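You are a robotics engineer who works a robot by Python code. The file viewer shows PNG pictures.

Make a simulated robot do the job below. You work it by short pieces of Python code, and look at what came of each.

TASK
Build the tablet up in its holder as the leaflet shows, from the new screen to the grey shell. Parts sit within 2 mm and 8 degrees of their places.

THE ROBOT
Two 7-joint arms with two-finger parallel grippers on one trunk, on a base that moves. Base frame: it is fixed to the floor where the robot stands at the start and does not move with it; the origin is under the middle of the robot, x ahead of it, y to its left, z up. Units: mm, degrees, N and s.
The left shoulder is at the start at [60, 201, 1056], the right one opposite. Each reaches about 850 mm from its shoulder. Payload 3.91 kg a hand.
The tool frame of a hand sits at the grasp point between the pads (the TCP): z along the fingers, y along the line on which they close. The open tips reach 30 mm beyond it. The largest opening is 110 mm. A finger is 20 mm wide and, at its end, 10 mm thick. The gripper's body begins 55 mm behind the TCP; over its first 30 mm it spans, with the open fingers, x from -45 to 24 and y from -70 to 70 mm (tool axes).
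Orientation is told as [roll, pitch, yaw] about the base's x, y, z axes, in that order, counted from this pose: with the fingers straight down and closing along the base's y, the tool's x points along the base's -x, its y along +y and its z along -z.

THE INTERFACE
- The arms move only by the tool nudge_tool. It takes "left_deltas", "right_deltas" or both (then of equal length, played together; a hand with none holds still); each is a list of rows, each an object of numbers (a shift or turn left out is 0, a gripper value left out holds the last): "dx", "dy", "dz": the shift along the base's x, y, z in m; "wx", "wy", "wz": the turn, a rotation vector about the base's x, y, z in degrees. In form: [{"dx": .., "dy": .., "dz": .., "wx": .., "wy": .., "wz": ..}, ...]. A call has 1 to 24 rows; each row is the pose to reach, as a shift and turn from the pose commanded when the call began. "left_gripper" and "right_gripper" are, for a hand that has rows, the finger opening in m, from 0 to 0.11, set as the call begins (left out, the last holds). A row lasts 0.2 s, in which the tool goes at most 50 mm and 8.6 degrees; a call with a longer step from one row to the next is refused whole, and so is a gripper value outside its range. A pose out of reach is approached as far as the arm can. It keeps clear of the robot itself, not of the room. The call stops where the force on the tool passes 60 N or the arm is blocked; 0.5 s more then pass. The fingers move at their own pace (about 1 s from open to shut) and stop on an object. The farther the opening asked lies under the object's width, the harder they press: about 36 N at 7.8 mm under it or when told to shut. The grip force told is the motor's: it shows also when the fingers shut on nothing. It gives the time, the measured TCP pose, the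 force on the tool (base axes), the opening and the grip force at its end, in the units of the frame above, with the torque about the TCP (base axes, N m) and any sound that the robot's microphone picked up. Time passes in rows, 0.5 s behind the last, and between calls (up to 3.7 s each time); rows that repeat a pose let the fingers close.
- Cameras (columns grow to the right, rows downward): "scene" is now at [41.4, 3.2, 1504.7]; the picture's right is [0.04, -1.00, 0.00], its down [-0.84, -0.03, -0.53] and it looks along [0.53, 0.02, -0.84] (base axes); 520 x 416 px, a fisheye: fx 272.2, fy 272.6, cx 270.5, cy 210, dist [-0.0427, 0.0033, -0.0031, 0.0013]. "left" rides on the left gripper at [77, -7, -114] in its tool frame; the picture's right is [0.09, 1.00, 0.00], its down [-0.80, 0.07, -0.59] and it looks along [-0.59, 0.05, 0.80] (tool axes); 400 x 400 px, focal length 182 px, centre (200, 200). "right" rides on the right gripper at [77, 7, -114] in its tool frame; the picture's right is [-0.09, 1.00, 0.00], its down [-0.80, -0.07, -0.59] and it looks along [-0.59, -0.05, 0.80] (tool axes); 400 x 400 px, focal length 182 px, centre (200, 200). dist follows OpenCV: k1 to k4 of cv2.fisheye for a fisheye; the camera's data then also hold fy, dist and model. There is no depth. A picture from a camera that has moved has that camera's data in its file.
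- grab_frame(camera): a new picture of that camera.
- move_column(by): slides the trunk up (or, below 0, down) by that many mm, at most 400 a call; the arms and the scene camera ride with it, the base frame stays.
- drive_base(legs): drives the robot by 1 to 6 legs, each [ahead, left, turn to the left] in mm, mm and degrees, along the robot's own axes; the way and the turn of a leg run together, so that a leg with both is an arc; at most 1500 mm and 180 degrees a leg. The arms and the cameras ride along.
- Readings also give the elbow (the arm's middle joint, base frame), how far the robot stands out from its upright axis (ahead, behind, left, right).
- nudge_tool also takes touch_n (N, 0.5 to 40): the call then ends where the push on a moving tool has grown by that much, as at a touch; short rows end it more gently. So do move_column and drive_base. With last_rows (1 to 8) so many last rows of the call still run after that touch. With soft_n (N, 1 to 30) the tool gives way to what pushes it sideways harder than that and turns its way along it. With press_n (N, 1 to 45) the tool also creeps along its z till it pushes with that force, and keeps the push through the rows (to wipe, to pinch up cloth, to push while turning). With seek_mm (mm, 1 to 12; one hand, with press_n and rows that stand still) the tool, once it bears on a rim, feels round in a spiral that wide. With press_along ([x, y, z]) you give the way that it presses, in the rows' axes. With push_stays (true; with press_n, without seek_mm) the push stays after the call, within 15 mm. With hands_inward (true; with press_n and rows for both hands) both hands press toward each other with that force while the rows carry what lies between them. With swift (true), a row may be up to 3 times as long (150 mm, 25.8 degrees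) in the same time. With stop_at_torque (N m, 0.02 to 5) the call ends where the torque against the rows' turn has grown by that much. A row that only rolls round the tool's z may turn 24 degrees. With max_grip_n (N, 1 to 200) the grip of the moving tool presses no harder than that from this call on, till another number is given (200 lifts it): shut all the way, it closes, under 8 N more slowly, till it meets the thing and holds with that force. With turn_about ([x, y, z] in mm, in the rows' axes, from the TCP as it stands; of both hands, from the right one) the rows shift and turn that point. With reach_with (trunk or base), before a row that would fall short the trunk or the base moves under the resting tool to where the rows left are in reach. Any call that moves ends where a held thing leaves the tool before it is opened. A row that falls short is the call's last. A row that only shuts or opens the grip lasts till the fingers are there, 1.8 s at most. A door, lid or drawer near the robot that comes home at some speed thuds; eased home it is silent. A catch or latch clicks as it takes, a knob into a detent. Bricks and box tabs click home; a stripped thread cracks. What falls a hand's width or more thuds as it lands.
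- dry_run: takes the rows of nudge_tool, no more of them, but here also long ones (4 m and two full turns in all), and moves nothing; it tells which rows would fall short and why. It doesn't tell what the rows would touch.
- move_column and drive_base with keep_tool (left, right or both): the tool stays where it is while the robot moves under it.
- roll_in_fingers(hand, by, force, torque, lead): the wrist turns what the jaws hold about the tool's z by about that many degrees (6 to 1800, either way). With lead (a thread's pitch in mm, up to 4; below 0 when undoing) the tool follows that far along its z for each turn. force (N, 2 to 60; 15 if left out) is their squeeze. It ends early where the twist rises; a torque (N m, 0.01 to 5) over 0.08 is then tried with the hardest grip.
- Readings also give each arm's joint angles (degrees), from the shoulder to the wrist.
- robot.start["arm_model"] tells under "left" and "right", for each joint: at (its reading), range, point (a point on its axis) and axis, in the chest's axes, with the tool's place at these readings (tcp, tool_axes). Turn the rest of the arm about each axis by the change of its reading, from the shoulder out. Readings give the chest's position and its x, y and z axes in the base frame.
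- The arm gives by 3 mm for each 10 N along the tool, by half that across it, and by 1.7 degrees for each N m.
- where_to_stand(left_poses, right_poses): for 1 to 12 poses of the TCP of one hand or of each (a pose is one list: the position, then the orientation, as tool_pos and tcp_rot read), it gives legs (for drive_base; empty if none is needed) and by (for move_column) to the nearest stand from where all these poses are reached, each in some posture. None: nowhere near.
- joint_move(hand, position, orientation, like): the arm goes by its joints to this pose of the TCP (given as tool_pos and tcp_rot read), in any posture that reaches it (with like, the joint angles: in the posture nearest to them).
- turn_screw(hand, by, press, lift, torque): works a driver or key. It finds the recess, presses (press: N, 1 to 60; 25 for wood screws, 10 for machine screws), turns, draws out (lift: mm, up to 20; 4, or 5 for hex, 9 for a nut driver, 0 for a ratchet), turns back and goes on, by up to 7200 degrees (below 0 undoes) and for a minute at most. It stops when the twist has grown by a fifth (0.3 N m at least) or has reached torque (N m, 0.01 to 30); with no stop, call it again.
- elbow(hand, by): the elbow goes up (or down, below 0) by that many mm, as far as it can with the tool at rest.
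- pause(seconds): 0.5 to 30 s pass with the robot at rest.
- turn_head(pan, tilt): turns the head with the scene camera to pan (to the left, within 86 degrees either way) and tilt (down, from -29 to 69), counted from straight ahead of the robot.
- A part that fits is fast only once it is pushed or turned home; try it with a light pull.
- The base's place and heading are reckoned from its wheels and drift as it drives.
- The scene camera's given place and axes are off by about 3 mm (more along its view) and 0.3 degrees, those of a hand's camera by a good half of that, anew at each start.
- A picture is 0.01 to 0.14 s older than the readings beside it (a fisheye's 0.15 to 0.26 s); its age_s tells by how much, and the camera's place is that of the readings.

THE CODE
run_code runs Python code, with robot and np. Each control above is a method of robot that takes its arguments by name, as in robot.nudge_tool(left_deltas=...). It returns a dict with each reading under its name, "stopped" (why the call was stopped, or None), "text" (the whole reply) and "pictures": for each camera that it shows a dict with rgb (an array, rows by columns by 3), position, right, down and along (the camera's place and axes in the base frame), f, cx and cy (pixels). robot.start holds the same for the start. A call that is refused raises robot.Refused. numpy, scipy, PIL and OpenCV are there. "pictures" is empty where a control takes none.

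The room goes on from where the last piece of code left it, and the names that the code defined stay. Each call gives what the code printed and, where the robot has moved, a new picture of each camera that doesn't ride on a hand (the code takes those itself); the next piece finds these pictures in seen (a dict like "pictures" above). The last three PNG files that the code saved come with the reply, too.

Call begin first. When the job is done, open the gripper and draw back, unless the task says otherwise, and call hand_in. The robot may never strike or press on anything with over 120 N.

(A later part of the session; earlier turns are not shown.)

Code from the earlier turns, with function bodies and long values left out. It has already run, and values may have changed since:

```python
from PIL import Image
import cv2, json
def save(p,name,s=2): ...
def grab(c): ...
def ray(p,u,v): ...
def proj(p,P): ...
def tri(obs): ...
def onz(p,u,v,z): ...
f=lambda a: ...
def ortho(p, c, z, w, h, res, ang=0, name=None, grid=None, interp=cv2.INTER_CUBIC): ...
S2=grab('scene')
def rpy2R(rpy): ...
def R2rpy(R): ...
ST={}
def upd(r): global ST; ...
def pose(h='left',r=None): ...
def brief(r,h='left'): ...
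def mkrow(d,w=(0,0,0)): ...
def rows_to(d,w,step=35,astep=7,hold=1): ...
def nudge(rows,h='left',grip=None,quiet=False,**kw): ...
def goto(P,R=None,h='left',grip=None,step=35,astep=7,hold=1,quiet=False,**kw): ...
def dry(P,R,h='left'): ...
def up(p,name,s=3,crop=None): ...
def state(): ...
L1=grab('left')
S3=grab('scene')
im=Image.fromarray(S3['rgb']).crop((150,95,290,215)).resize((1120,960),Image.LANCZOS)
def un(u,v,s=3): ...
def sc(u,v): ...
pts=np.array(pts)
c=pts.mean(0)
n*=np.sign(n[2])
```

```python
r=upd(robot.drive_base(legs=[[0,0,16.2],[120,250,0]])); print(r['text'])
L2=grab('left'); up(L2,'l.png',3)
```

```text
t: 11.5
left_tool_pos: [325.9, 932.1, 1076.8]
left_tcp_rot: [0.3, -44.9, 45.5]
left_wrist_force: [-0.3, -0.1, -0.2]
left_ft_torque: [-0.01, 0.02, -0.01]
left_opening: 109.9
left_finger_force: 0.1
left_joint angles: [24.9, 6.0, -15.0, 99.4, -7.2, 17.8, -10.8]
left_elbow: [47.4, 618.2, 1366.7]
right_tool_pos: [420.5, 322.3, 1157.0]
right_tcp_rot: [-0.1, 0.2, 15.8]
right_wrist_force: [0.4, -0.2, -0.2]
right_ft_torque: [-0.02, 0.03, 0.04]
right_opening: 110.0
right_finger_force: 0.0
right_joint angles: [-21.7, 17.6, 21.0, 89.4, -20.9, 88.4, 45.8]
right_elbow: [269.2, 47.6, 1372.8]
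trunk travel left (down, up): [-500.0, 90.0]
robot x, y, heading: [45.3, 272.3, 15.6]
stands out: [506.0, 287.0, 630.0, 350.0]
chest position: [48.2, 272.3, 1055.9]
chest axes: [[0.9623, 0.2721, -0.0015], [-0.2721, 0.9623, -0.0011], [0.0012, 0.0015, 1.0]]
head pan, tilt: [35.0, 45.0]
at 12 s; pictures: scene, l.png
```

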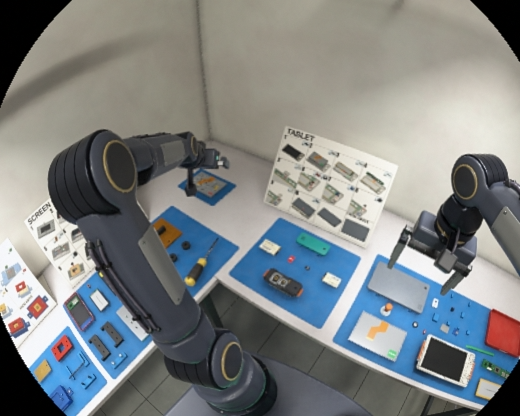

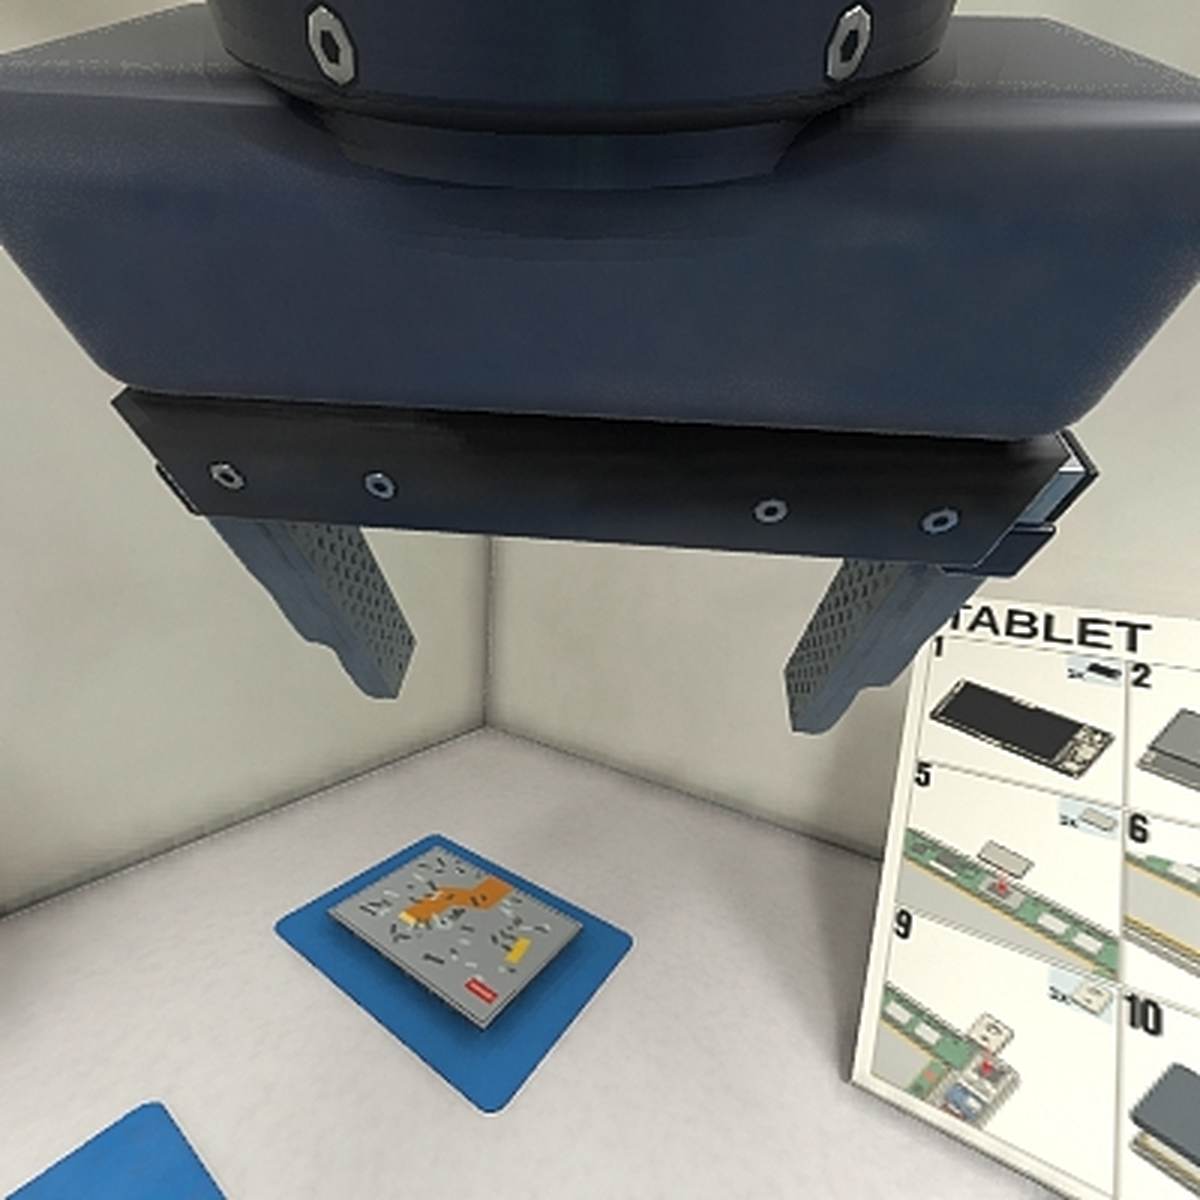

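```python
Rl=rpy2R([0,-50,17])
goto([470,760,1070],Rl)
L3=grab('left'); up(L3,'l3.png',3)
goto([500,620,1070],Rl)
L4=grab('left'); up(L4,'l4.png',3)
```

```text
t=14 pos [467.9, 756.0, 1068.6] rot [0.3, -50.0, 16.9] F [0.3, -0.5, -0.2] T [0.04, -0.01, 0.0] open 109.9 grip 0.1 stop=None left joints allow a turn about the tool's z of: [210.0, -260.0]
t=16 pos [501.7, 627.4, 1070.1] rot [-0.3, -50.1, 17.2] F [-0.7, -0.5, 0.1] T [0.03, 0.02, -0.03] open 109.9 grip 0.0 stop=None left joints allow a turn about the tool's z of: [240.0, -250.0]
at 16 s; pictures: scene, l3.png, l4.png
```

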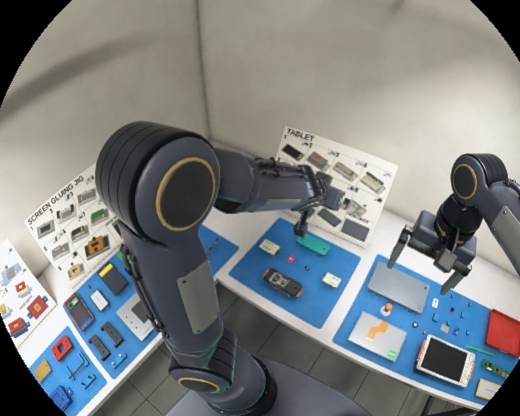

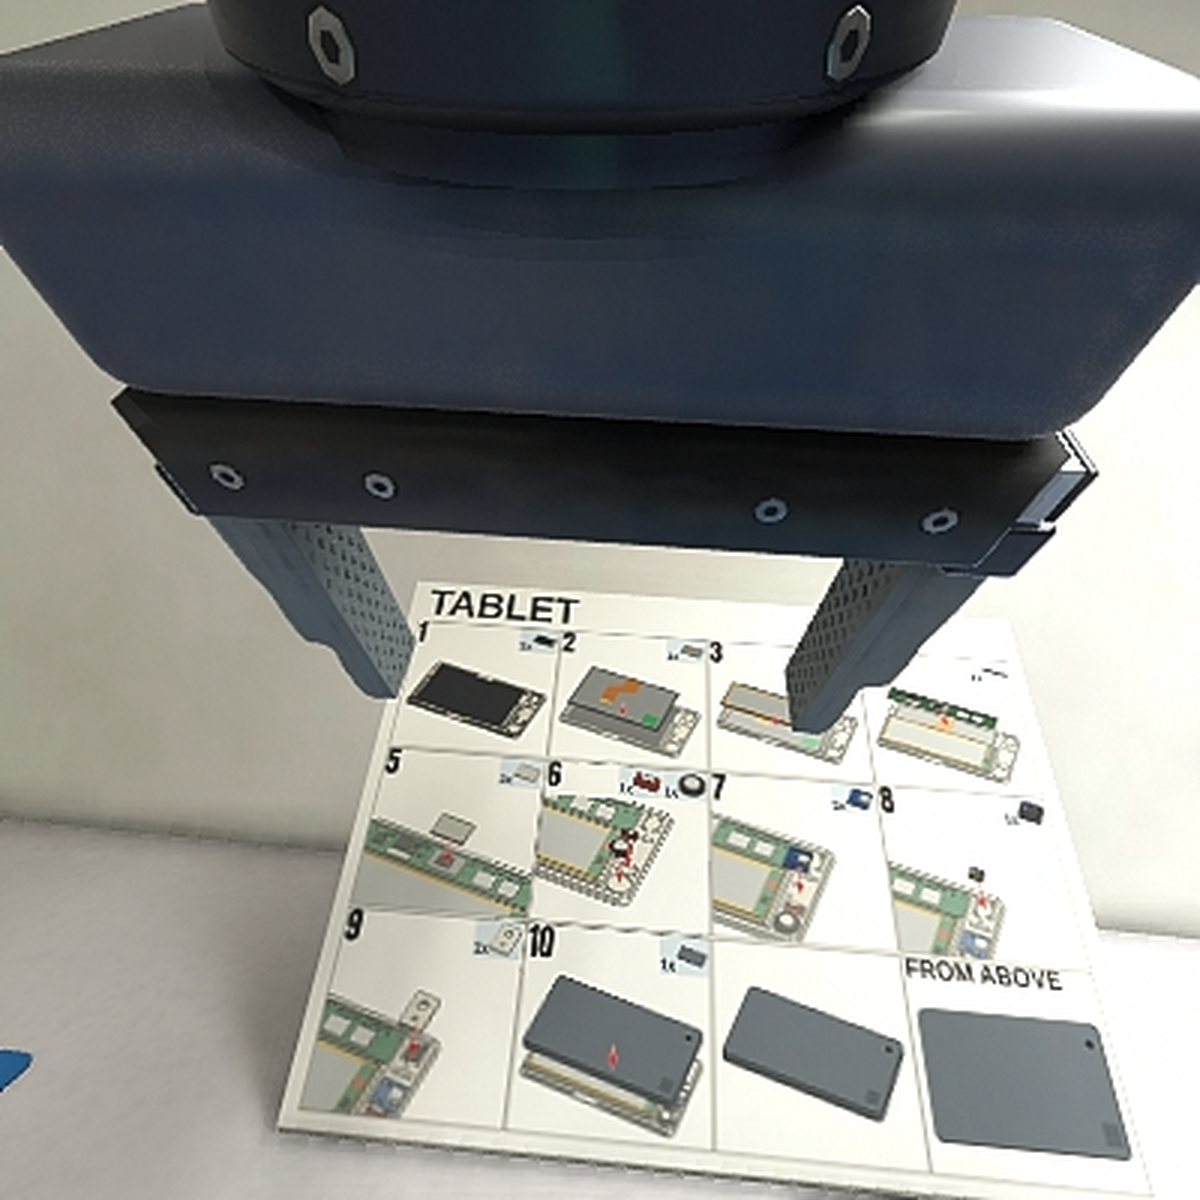

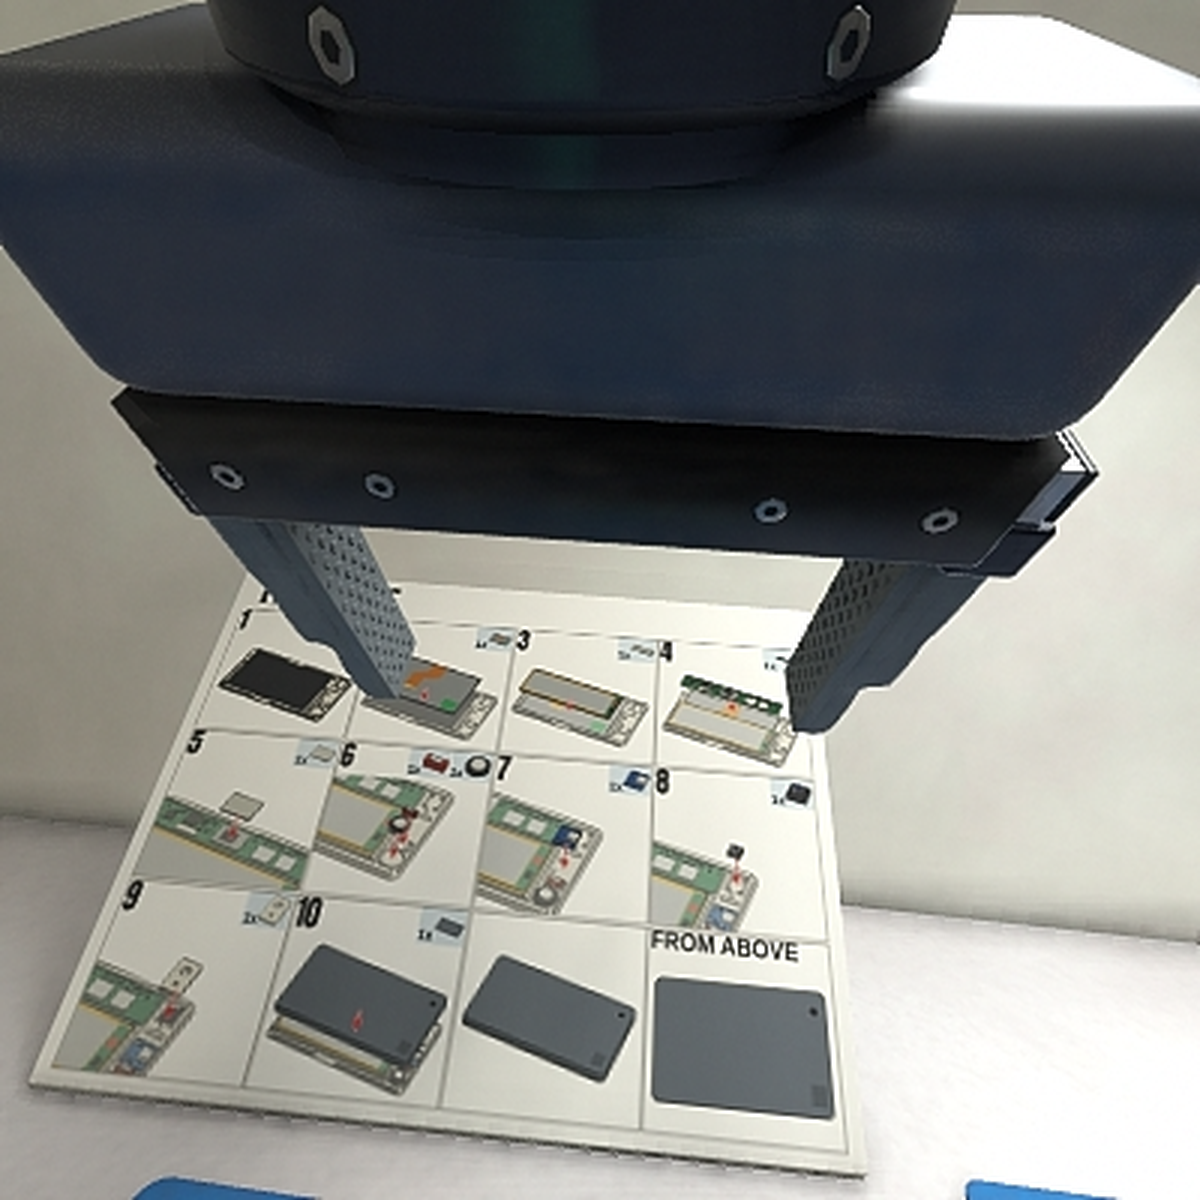

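```python
brief(state()); L4b=grab('left'); print(L4['position'],L4b['position'])
pts=[]
for n,a,b in [('TL',(417,581),(250,570)),('1',(423,633),(245,619)),('3',(716,653),(523,640)),('5',(393,762),(195,742)),('7',(718,787),(504,768)),('8',(886,800),(662,782)),('9',(353,925),(133,895)),('10',(541,941),(308,911)),('BL',(279,1128),(30,1084)),('camhole',(1089,1043),(813,1011))]:
    X,e=tri([(L3,*un(*a)),(L4,*un(*b))]); print(n,X.round(1),e); pts.append(X)
pts=np.array(pts); c=pts.mean(0); n=np.linalg.svd(pts-c)[2][2]; n*=np.sign(n[2]); print(c,n,(pts-c)@n)
```

```text
t=17 pos [501.8, 627.2, 1070.1] rot [-0.3, -50.1, 17.2] F [-0.2, 0.1, 0.1] T [0.02, -0.01, 0.03] open 109.9 grip 0.2 stop=None 
[ 371.1  580.5 1085.2] [ 371.1  580.4 1085.3]
TL [ 669.5  974.6 1062.4] [1.09, 1.09]
1 [ 649.4  951.6 1028.3] [1.17, 1.17]
3 [ 712.2  760.2 1028.3] [0.97, 0.97]
5 [606.9 936.7 953.3] [0.72, 0.72]
7 [673.  747.5 951.8] [0.59, 0.59]
8 [703.3 651.5 952. ] [0.32, 0.32]
9 [566.9 925.5 876.6] [0.68, 0.68]
10 [597.9 826.  878. ] [0.64, 0.64]
BL [521.2 922.7 804.3] [0.46, 0.46]
camhole [675.2 555.  857.4] [0.28, 0.28]
[637.54994854 825.13038031 939.23634975] [-0.81646069 -0.26829481  0.51128254] [-3.26192054  1.94287378  2.03049183  2.27020134 -1.68018487 -0.60784716
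 -1.23474165  0.79922918 -0.19013442 -0.06796749]
at 17 s; pictures: scene
```

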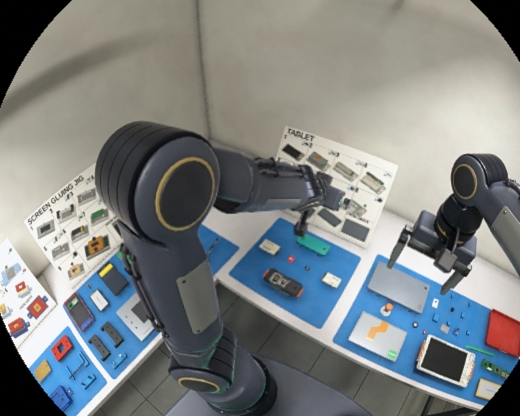

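```python
Lc=c.copy(); Ln=n.copy()
Lu=np.cross([0,0,1],Ln); Lu/=np.linalg.norm(Lu); Lv=np.cross(Ln,Lu)
print(Lu,Lv); print(np.round([( (q-Lc)@Lu,(q-Lc)@Lv) for q in pts],1))
def rect(p,c,eu,ev,w,h,res,interp=cv2.INTER_LANCZOS4):
    W=int(w/res);H=int(h/res)
    jj,ii=np.meshgrid(np.arange(W),np.arange(H))
    P=np.array(c)+((jj-W/2)*res)[...,None]*eu+(-(ii-H/2)*res)[...,None]*ev
    uv=proj(p,P).astype(np.float32)
    return cv2.remap(p['rgb'],uv[...,0],uv[...,1],interp)
def panel(k):
    i,j=divmod(k-1,4)
    u0=(pts[1]-Lc)@Lu; v0=(pts[1]-Lc)@Lv
    return Lc+Lu*(u0+45+101*j)+Lv*(v0-35-88*i)
def leafpose(T,tilt,clear,a=6):
    t=np.radians(tilt)
    z=-Ln*np.cos(t)+Lv*np.sin(t); y=-Lu; x=np.cross(y,z)
    R=np.stack([x,y,z],1)
    d=z*np.cos(np.radians(a))-x*np.sin(np.radians(a))
    cam=R@np.array([77,-7,-114.]); tip=R@np.array([10,0,30.])
    hcam=clear+(cam-tip)@Ln
    C=T-d*hcam/(-d@Ln)
    return C-cam,R,C
for k in range(1,11):
    P,R,C=leafpose(panel(k),30,22); print(k,P.round(),C.round(),R2rpy(R).round())
```

```text
[ 0.31218391 -0.95002169  0.        ] [0.48572951 0.15961418 0.85941268]
[[-132.   145.2]
 [-116.4  102.4]
 [  85.   102.4]
 [-115.6   15. ]
 [  84.8   15.6]
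 [ 185.5   15.2]
 [-117.4  -72.1]
 [ -13.2  -71.7]
 [-129.  -156.9]
 [ 268.4  -95.2]]
1 [ 623.  903. 1060.] [516. 860. 984.] [ -0. -89.  18.]
2 [ 654.  807. 1060.] [547. 764. 984.] [ -0. -89.  18.]
3 [ 686.  711. 1060.] [579. 668. 984.] [ -0. -89.  18.]
4 [ 717.  615. 1060.] [610. 572. 984.] [ -0. -89.  18.]
5 [580. 889. 984.] [473. 846. 909.] [ -0. -89.  18.]
6 [611. 793. 984.] [504. 750. 909.] [ -0. -89.  18.]
7 [643. 697. 984.] [536. 654. 909.] [ -0. -89.  18.]
8 [675. 601. 984.] [567. 558. 909.] [ -0. -89.  18.]
9 [537. 875. 909.] [430. 832. 833.] [ -0. -89.  18.]
10 [569. 779. 909.] [462. 736. 833.] [ -0. -89.  18.]
at 17 s; pictures: none, as the robot has not moved
```

```python
import time,datetime; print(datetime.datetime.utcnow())
LP={}
P,R,C=leafpose(panel(4),30,22)
dry(P,R)
goto(P+Ln*50,R)
goto(P,R,step=15)
LP[4]=grab('left'); up(LP[4],'l.png',3)
Image.fromarray(rect(LP[4],panel(4),Lu,Lv,130,110,0.12)).save('p4.png')
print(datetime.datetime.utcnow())
```

```text
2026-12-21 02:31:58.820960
every row is in reach
t=21 pos [679.4, 598.8, 1089.7] rot [-2.6, -89.0, 20.5] F [0.7, -0.2, 0.2] T [-0.01, -0.01, -0.03] open 109.9 grip 0.1 stop=None left joints allow a turn about the tool's z of: [0.0, -320.0]
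t=22 pos [714.2, 615.9, 1055.6] rot [21.7, -89.3, -3.7] F [0.8, 0.1, 0.3] T [0.03, 0.01, -0.01] open 109.9 grip 0.1 stop=None left joints allow a turn about the tool's z of: [0.0, -310.0]
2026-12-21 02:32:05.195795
at 22 s; pictures: scene, l.png, p4.png
```

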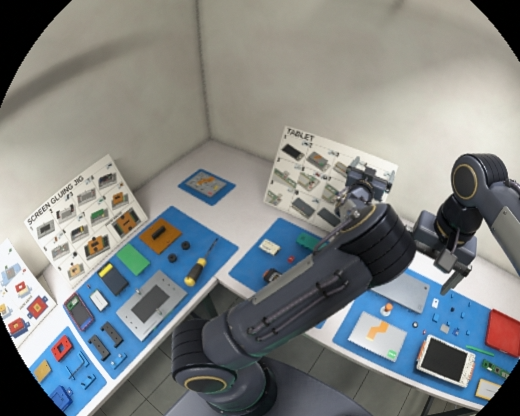

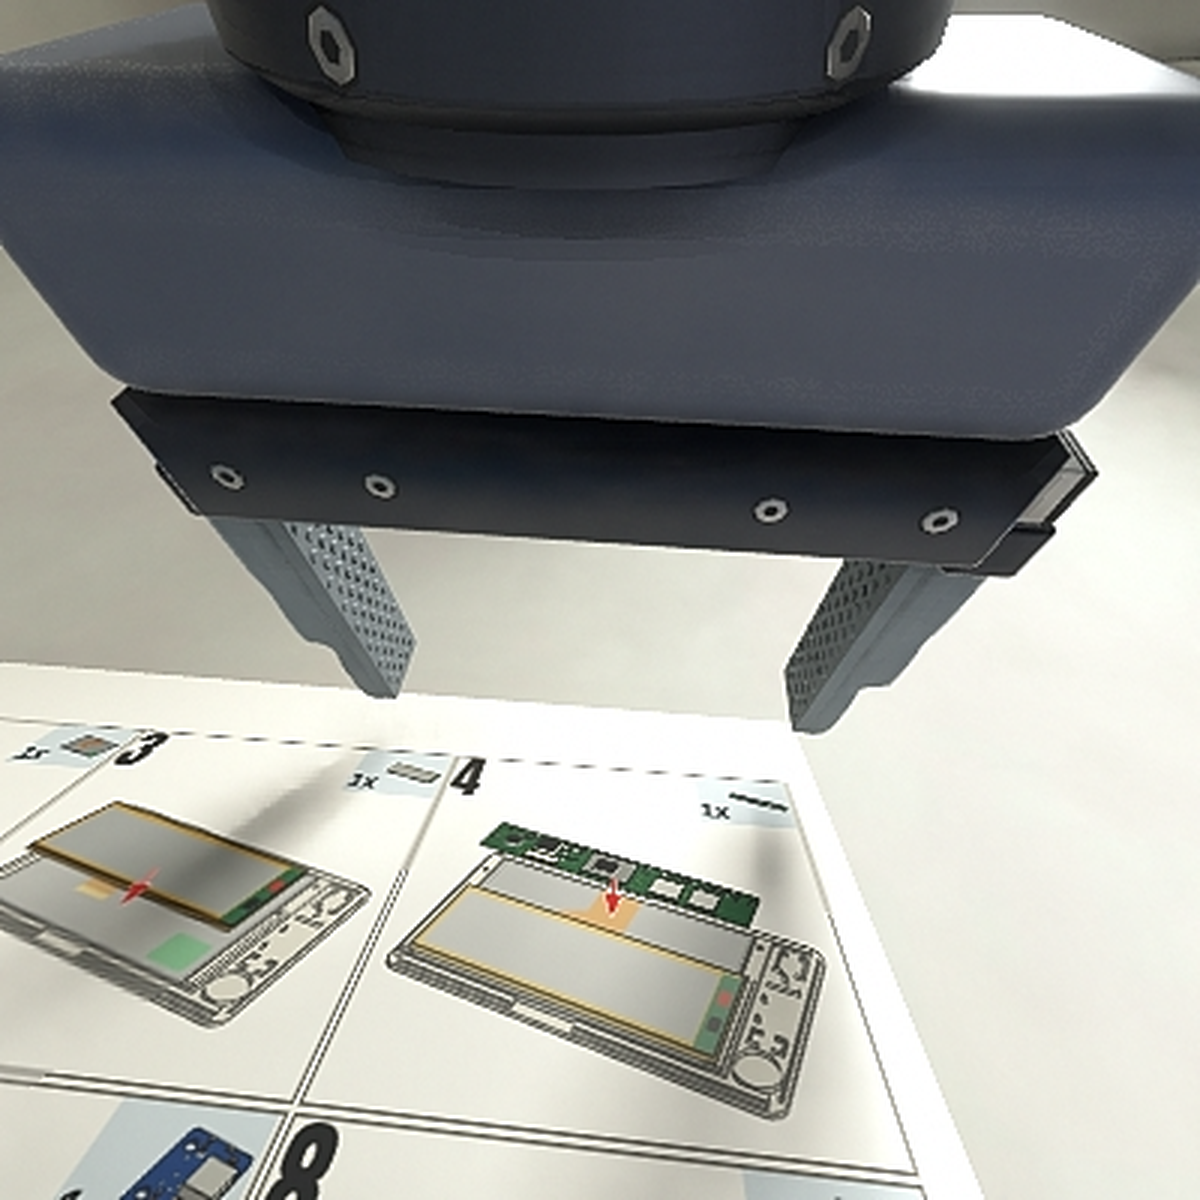

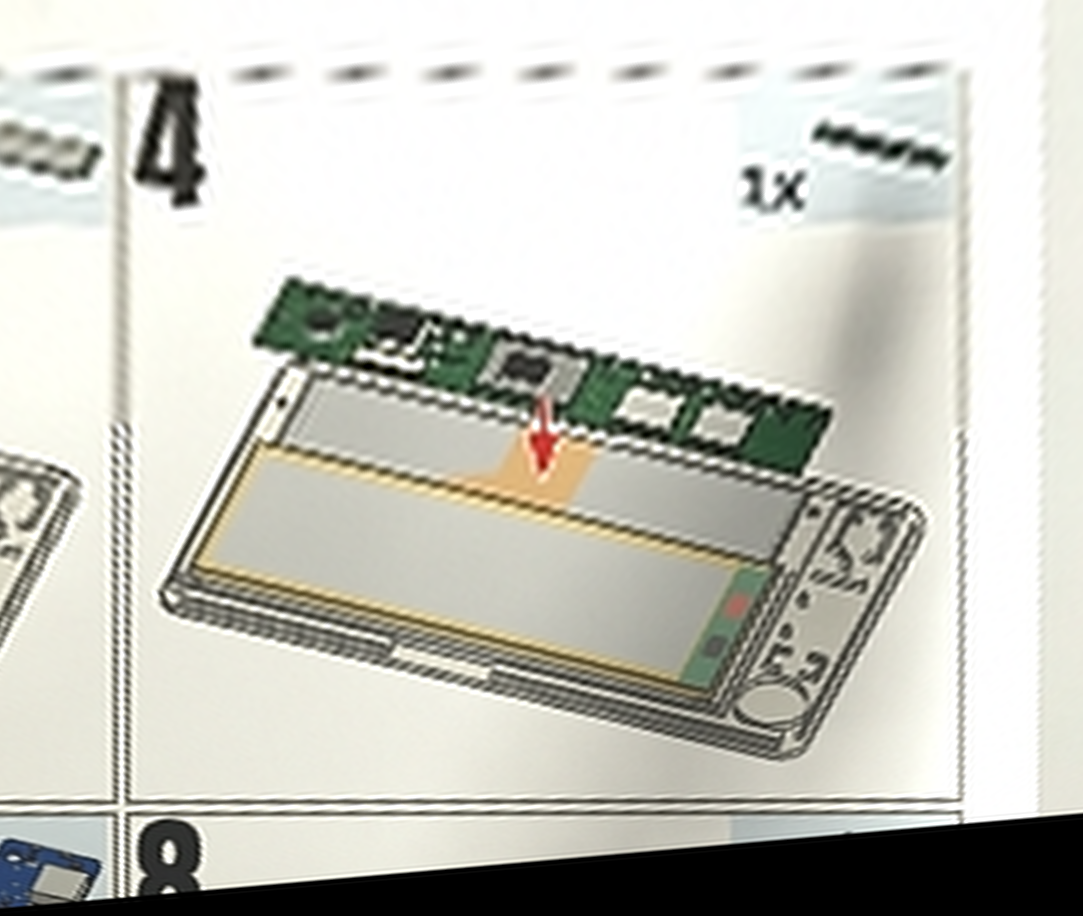

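```python
print(ST['left_elbow'],ST['left_joint angles'])
for k in [3,2,1]:
    P,R,C=leafpose(panel(k)-Lv*6,30,18)
    goto(P,R,step=25)
    print(ST['left_elbow'],ST['left_joint angles'])
    LP[k]=grab('left')
    Image.fromarray(rect(LP[k],panel(k),Lu,Lv,120,100,0.12)).save('p%d.png'%k)
```

```text
[317.3, 398.2, 1244.2] [-41.3, 68.5, -59.4, 86.4, 11.4, -39.9, 24.7]
t=24 pos [686.6, 709.5, 1058.5] rot [1.4, -89.4, 17.0] F [-0.2, 0.3, 0.1] T [0.01, -0.04, 0.0] open 109.9 grip 0.1 stop=None left joints allow a turn about the tool's z of: [20.0, -330.0]
[318.9, 472.0, 1255.5] [-29.8, 61.8, -57.5, 87.2, -3.3, -45.7, 30.4]
t=26 pos [657.1, 811.2, 1055.4] rot [-11.3, -89.1, 29.4] F [0.8, 0.3, 0.4] T [-0.01, -0.02, 0.01] open 109.9 grip 0.1 stop=None left joints allow a turn about the tool's z of: [290.0, -350.0]
[322.6, 538.5, 1250.4] [-16.4, 58.8, -57.1, 82.4, -17.9, -50.2, 39.4]
t=28 pos [623.4, 902.8, 1053.4] rot [6.9, -89.3, 11.3] F [-0.5, -1.2, 0.5] T [-0.01, -0.03, 0.02] open 109.9 grip 0.1 stop=None left joints allow a turn about the tool's z of: [290.0, -360.0]
[312.2, 601.6, 1227.2] [-3.1, 58.3, -56.9, 73.7, -28.2, -54.1, 48.0]
at 28 s; pictures: scene, p3.png, p2.png, p1.png
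```

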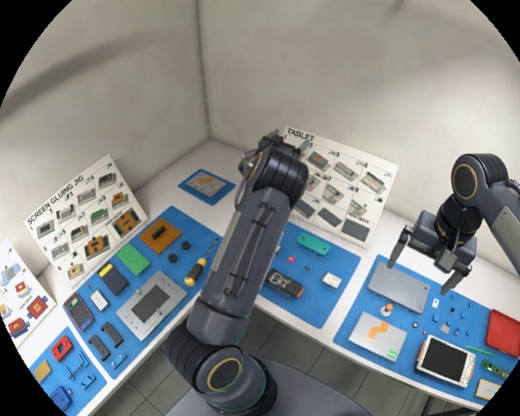

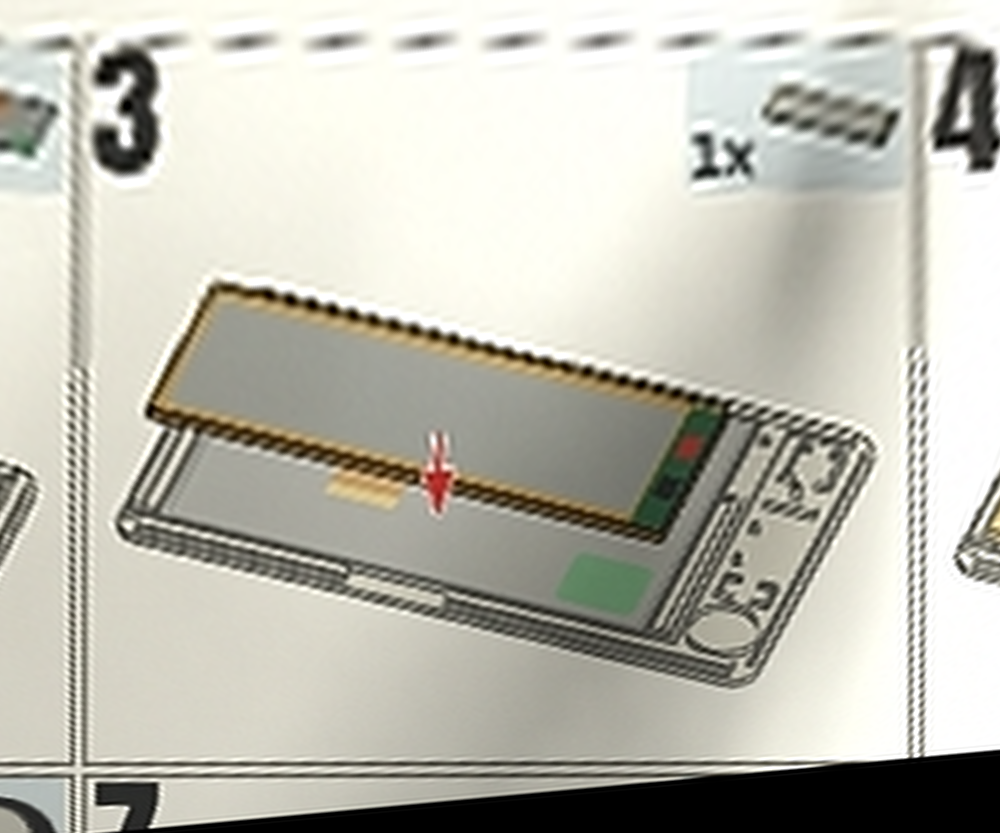

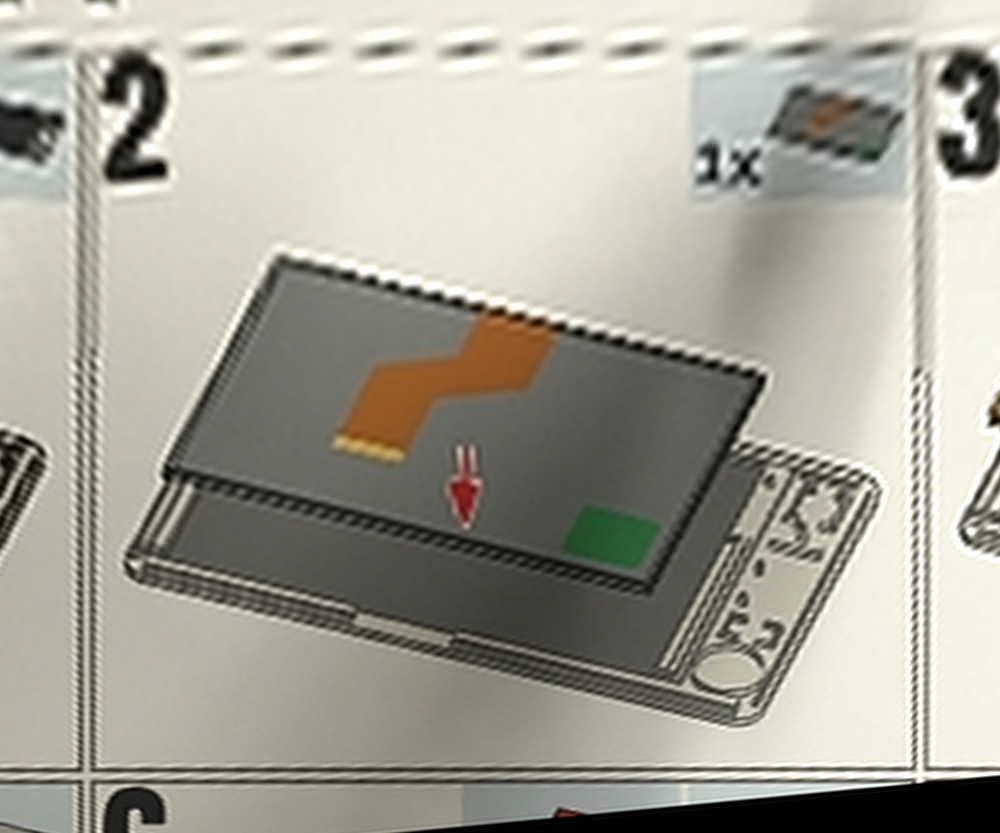

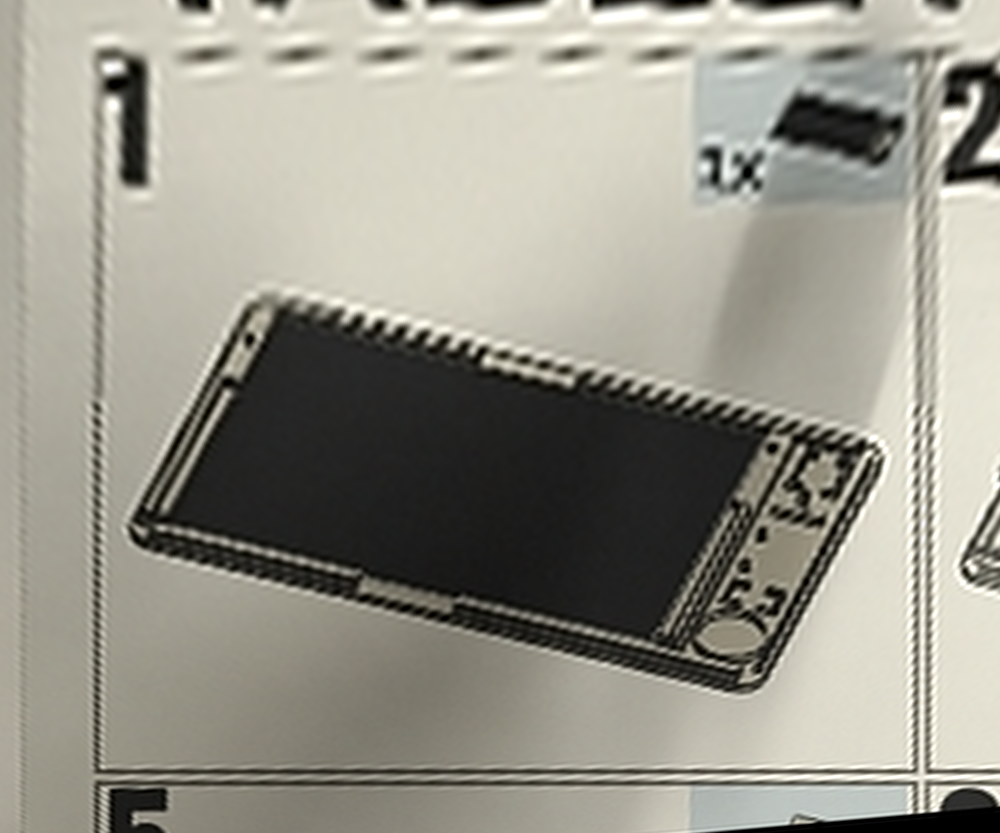

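```python
for k in [5,6,7]:
    P,R,C=leafpose(panel(k)-Lv*6,30,18)
    goto(P,R,step=20)
    print(ST['left_elbow'],ST['left_joint angles'])
    LP[k]=grab('left')
    Image.fromarray(rect(LP[k],panel(k),Lu,Lv,120,100,0.1)).save('p%d.png'%k)
```

```text
t=30 pos [582.8, 889.3, 978.9] rot [7.4, -89.2, 10.8] F [0.2, 0.5, -0.7] T [-0.03, -0.05, 0.02] open 109.9 grip 0.1 stop=None left joints allow a turn about the tool's z of: [280.0, -360.0]
[328.5, 607.5, 1199.5] [-0.9, 63.7, -56.2, 82.8, -21.2, -66.4, 41.0]
t=32 pos [612.0, 793.2, 981.6] rot [8.6, -89.2, 9.7] F [0.4, -0.2, 0.5] T [0.0, 0.01, -0.02] open 109.9 grip 0.1 stop=None left joints allow a turn about the tool's z of: [270.0, -330.0]
[335.0, 545.1, 1226.0] [-13.9, 63.1, -53.7, 92.8, -11.5, -63.9, 31.9]
t=34 pos [645.2, 696.6, 979.1] rot [3.3, -89.3, 15.5] F [0.2, -0.1, -0.1] T [-0.04, -0.03, -0.02] open 109.9 grip 0.1 stop=None left joints allow a turn about the tool's z of: [20.0, -310.0]
[340.6, 480.8, 1229.3] [-26.0, 66.2, -50.7, 96.3, 2.6, -59.9, 23.7]
at 34 s; pictures: scene, p5.png, p6.png, p7.png
```

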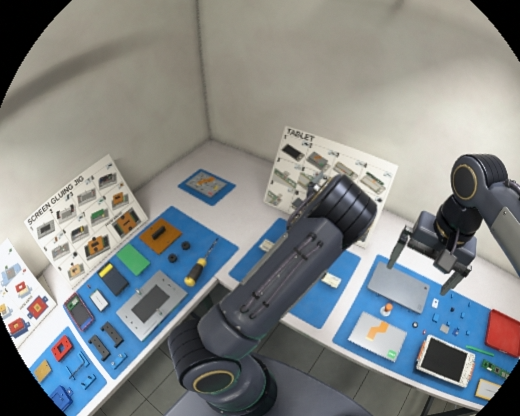

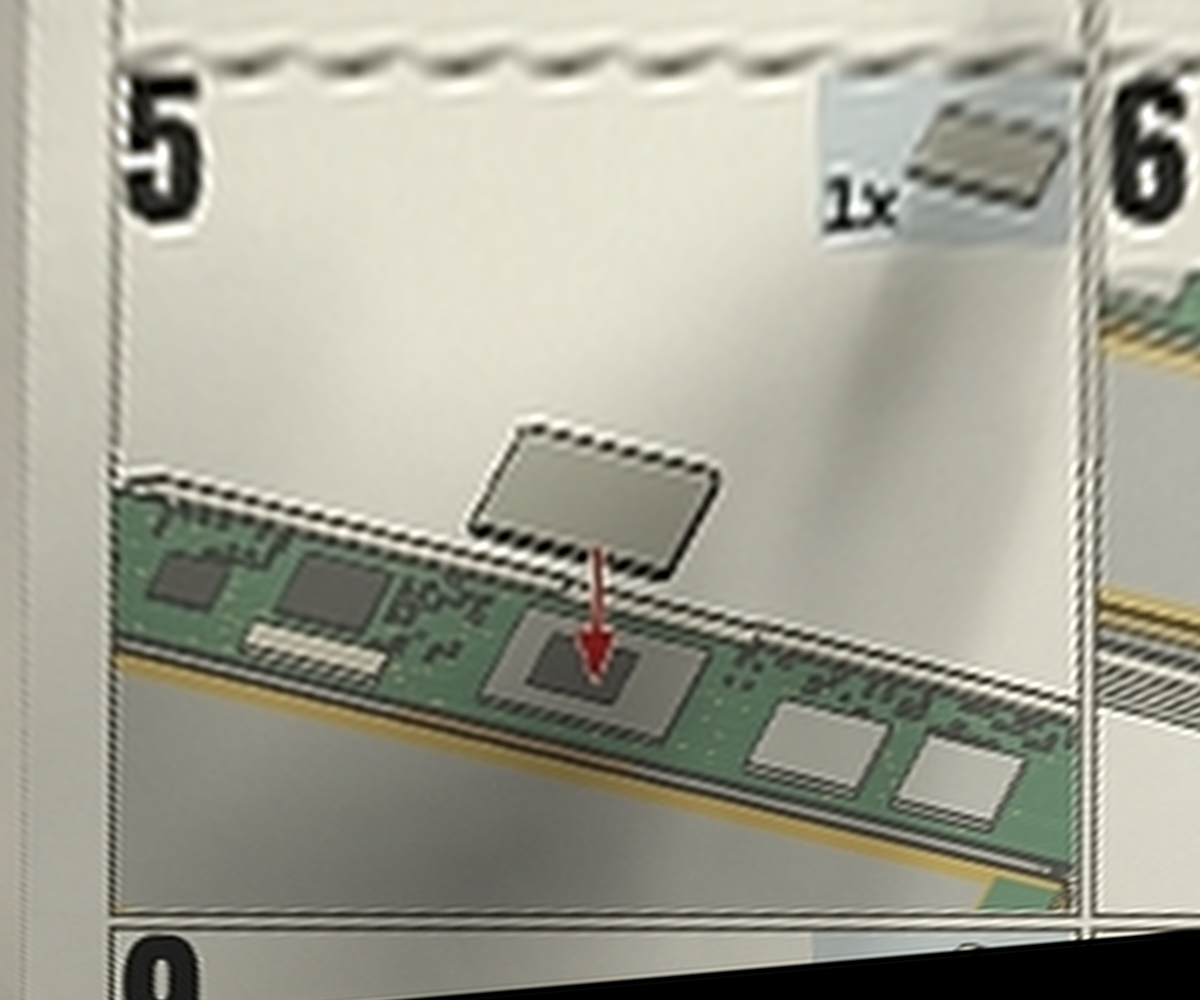

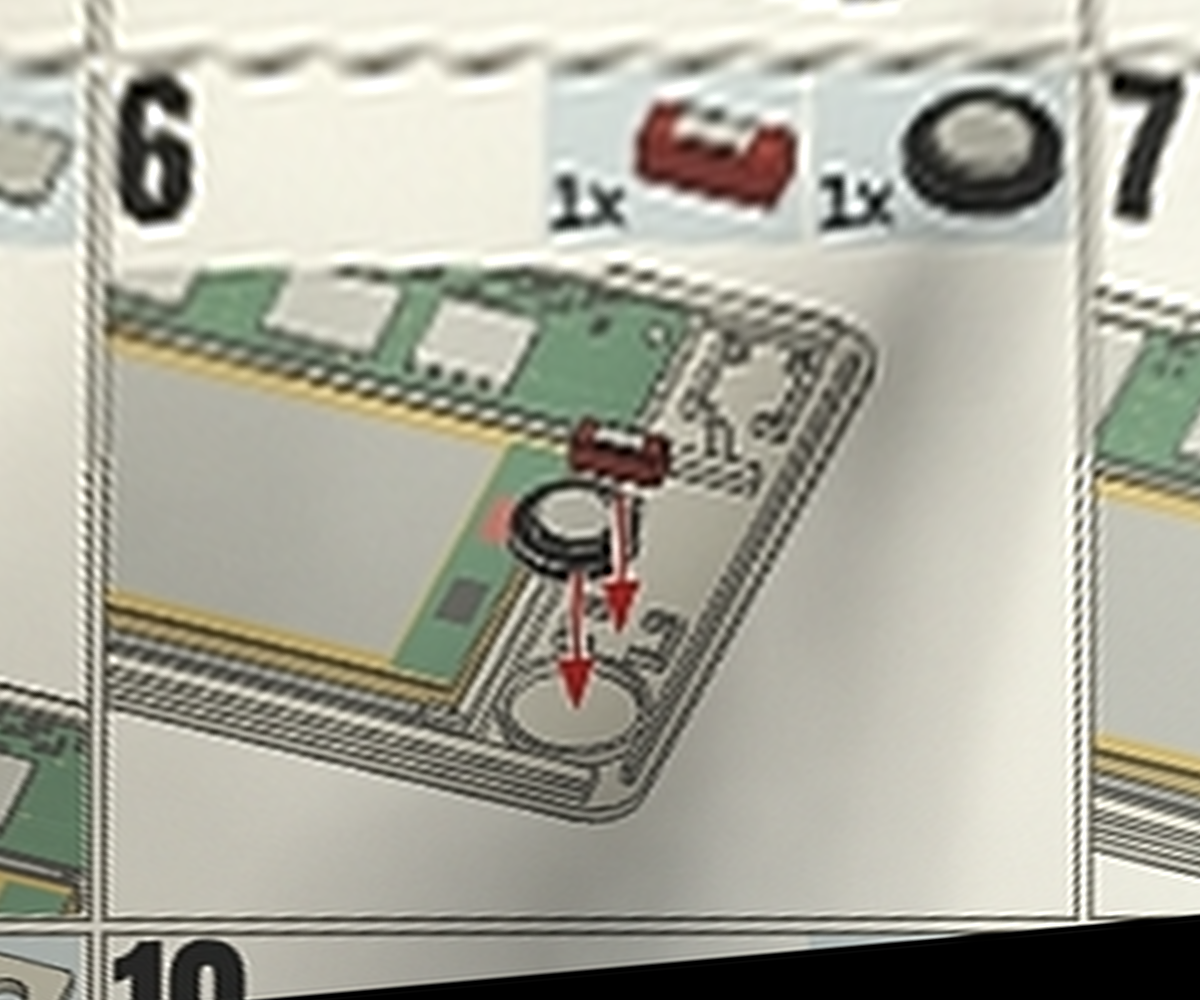

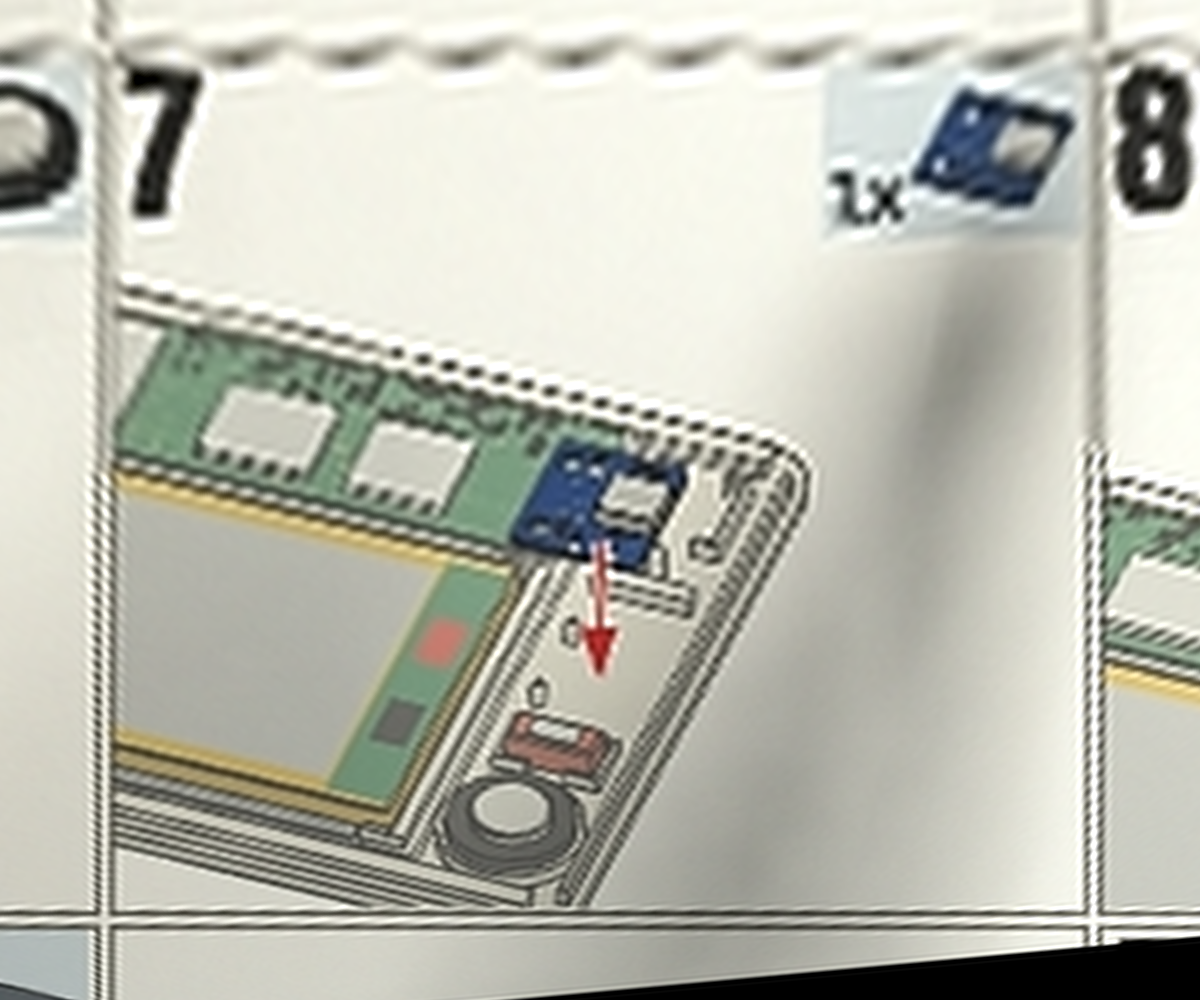

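```python
k=8
P,R,C=leafpose(panel(k)-Lv*6,30,18)
goto(P,R,step=20)
LP[k]=grab('left')
Image.fromarray(rect(LP[k],panel(k),Lu,Lv,120,100,0.1)).save('p%d.png'%k)
for k in (9,10):
  for t in (5,10,15):
    P,R,C=leafpose(panel(k)-Lv*0,t,16,a=3); print(k,t,P.round(),C.round())
```

```text
t=37 pos [676.1, 600.2, 978.2] rot [-7.0, -88.8, 25.2] F [0.8, 0.1, 0.6] T [0.04, 0.01, 0.01] open 109.9 grip 0.0 stop=None left joints allow a turn about the tool's z of: [0.0, -290.0]
9 5 [554. 880. 926.] [427. 831. 906.]
9 10 [552. 880. 923.] [427. 831. 892.]
9 15 [550. 879. 921.] [428. 832. 878.]
10 5 [585. 784. 926.] [458. 735. 906.]
10 10 [583. 784. 923.] [458. 735. 892.]
10 15 [582. 783. 921.] [460. 736. 878.]
at 37 s; pictures: scene, p8.png
```

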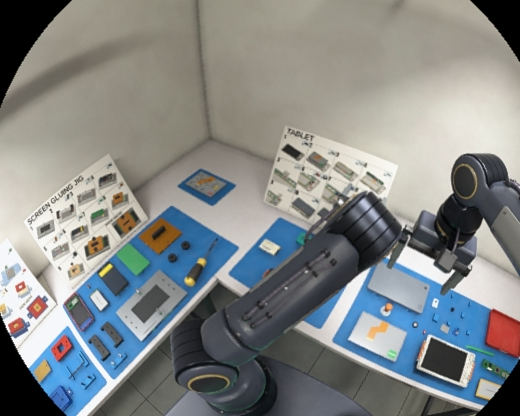

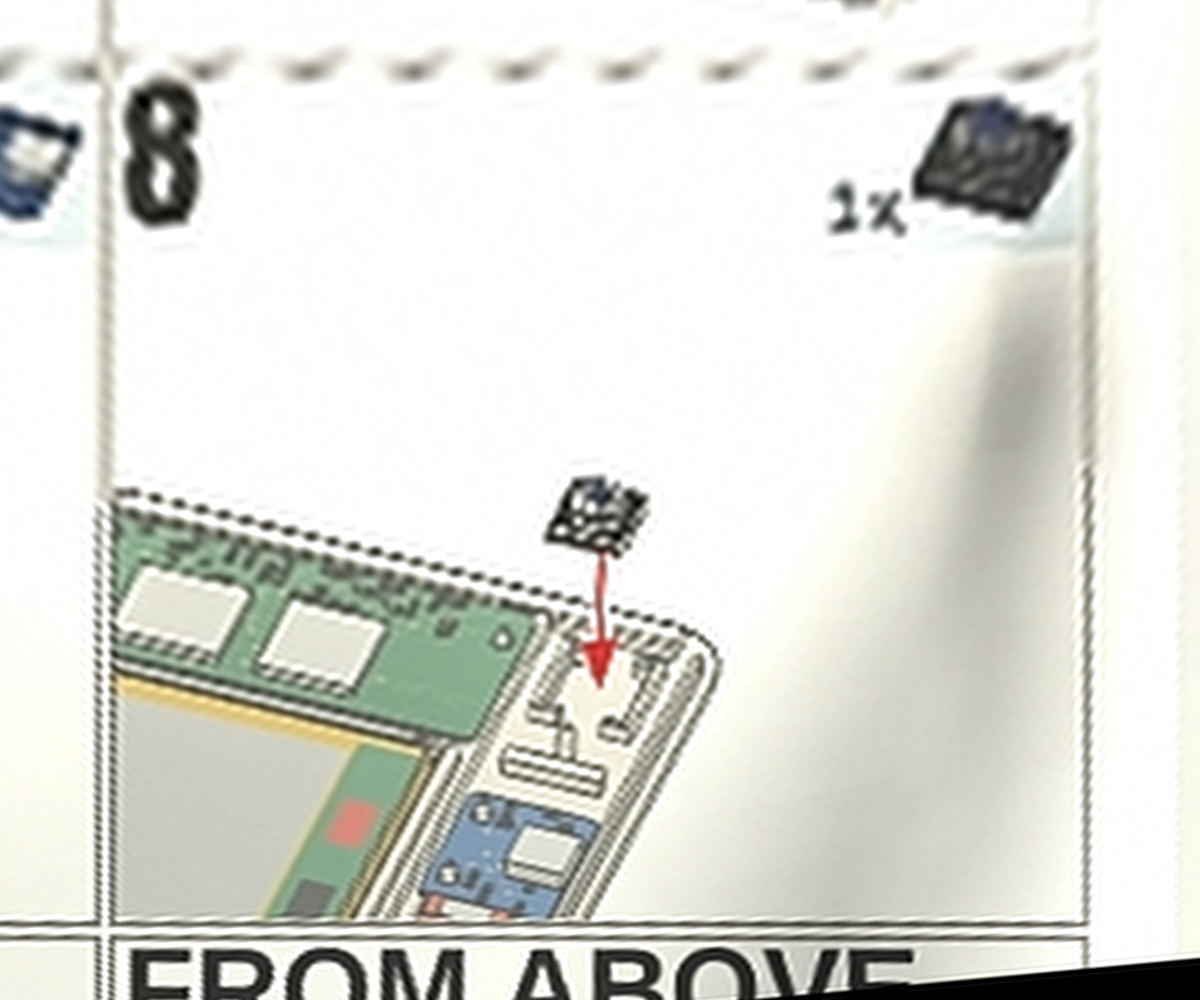

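```python
P,R,C=leafpose(panel(8)-Lu*45+Lv*4,30,15)
goto(P,R,step=20)
LP['8b']=grab('left')
Image.fromarray(rect(LP['8b'],panel(8),Lu,Lv,120,100,0.1)).save('p8.png')
P,R,C=leafpose(panel(10),12,16,a=3)
goto(P+Ln*40+[0,0,30],R,step=25)
for k in (10,9):
    P,R,C=leafpose(panel(k),12,16,a=3)
    goto(P,R,step=15)
    LP[k]=grab('left')
    Image.fromarray(rect(LP[k],panel(k),Lu,Lv,120,100,0.1)).save('p%d.png'%k)
```

```text
t=39 pos [670.3, 647.8, 988.8] rot [-26.7, -89.3, 45.0] F [-0.6, 0.2, -0.3] T [0.03, 0.01, -0.02] open 109.9 grip 0.1 stop=None left joints allow a turn about the tool's z of: [10.0, -300.0]
t=41 pos [551.7, 770.3, 973.5] rot [0.8, -71.4, 17.2] F [0.7, 0.3, -0.7] T [-0.01, 0.03, 0.02] open 109.9 grip 0.1 stop=None left joints allow a turn about the tool's z of: [90.0, -340.0]
t=44 pos [582.8, 785.0, 922.5] rot [0.0, -71.0, 18.1] F [-0.3, -0.3, -0.6] T [-0.04, 0.0, -0.04] open 109.9 grip 0.0 stop=None left joints allow a turn about the tool's z of: [280.0, -330.0]
t=46 pos [549.8, 881.5, 921.5] rot [-0.1, -71.1, 18.2] F [-0.6, 0.6, -0.6] T [-0.02, -0.03, -0.01] open 109.9 grip 0.0 stop=None left joints allow a turn about the tool's z of: [280.0, -360.0]
at 46 s; pictures: scene, p8.png, p10.png, p9.png
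```

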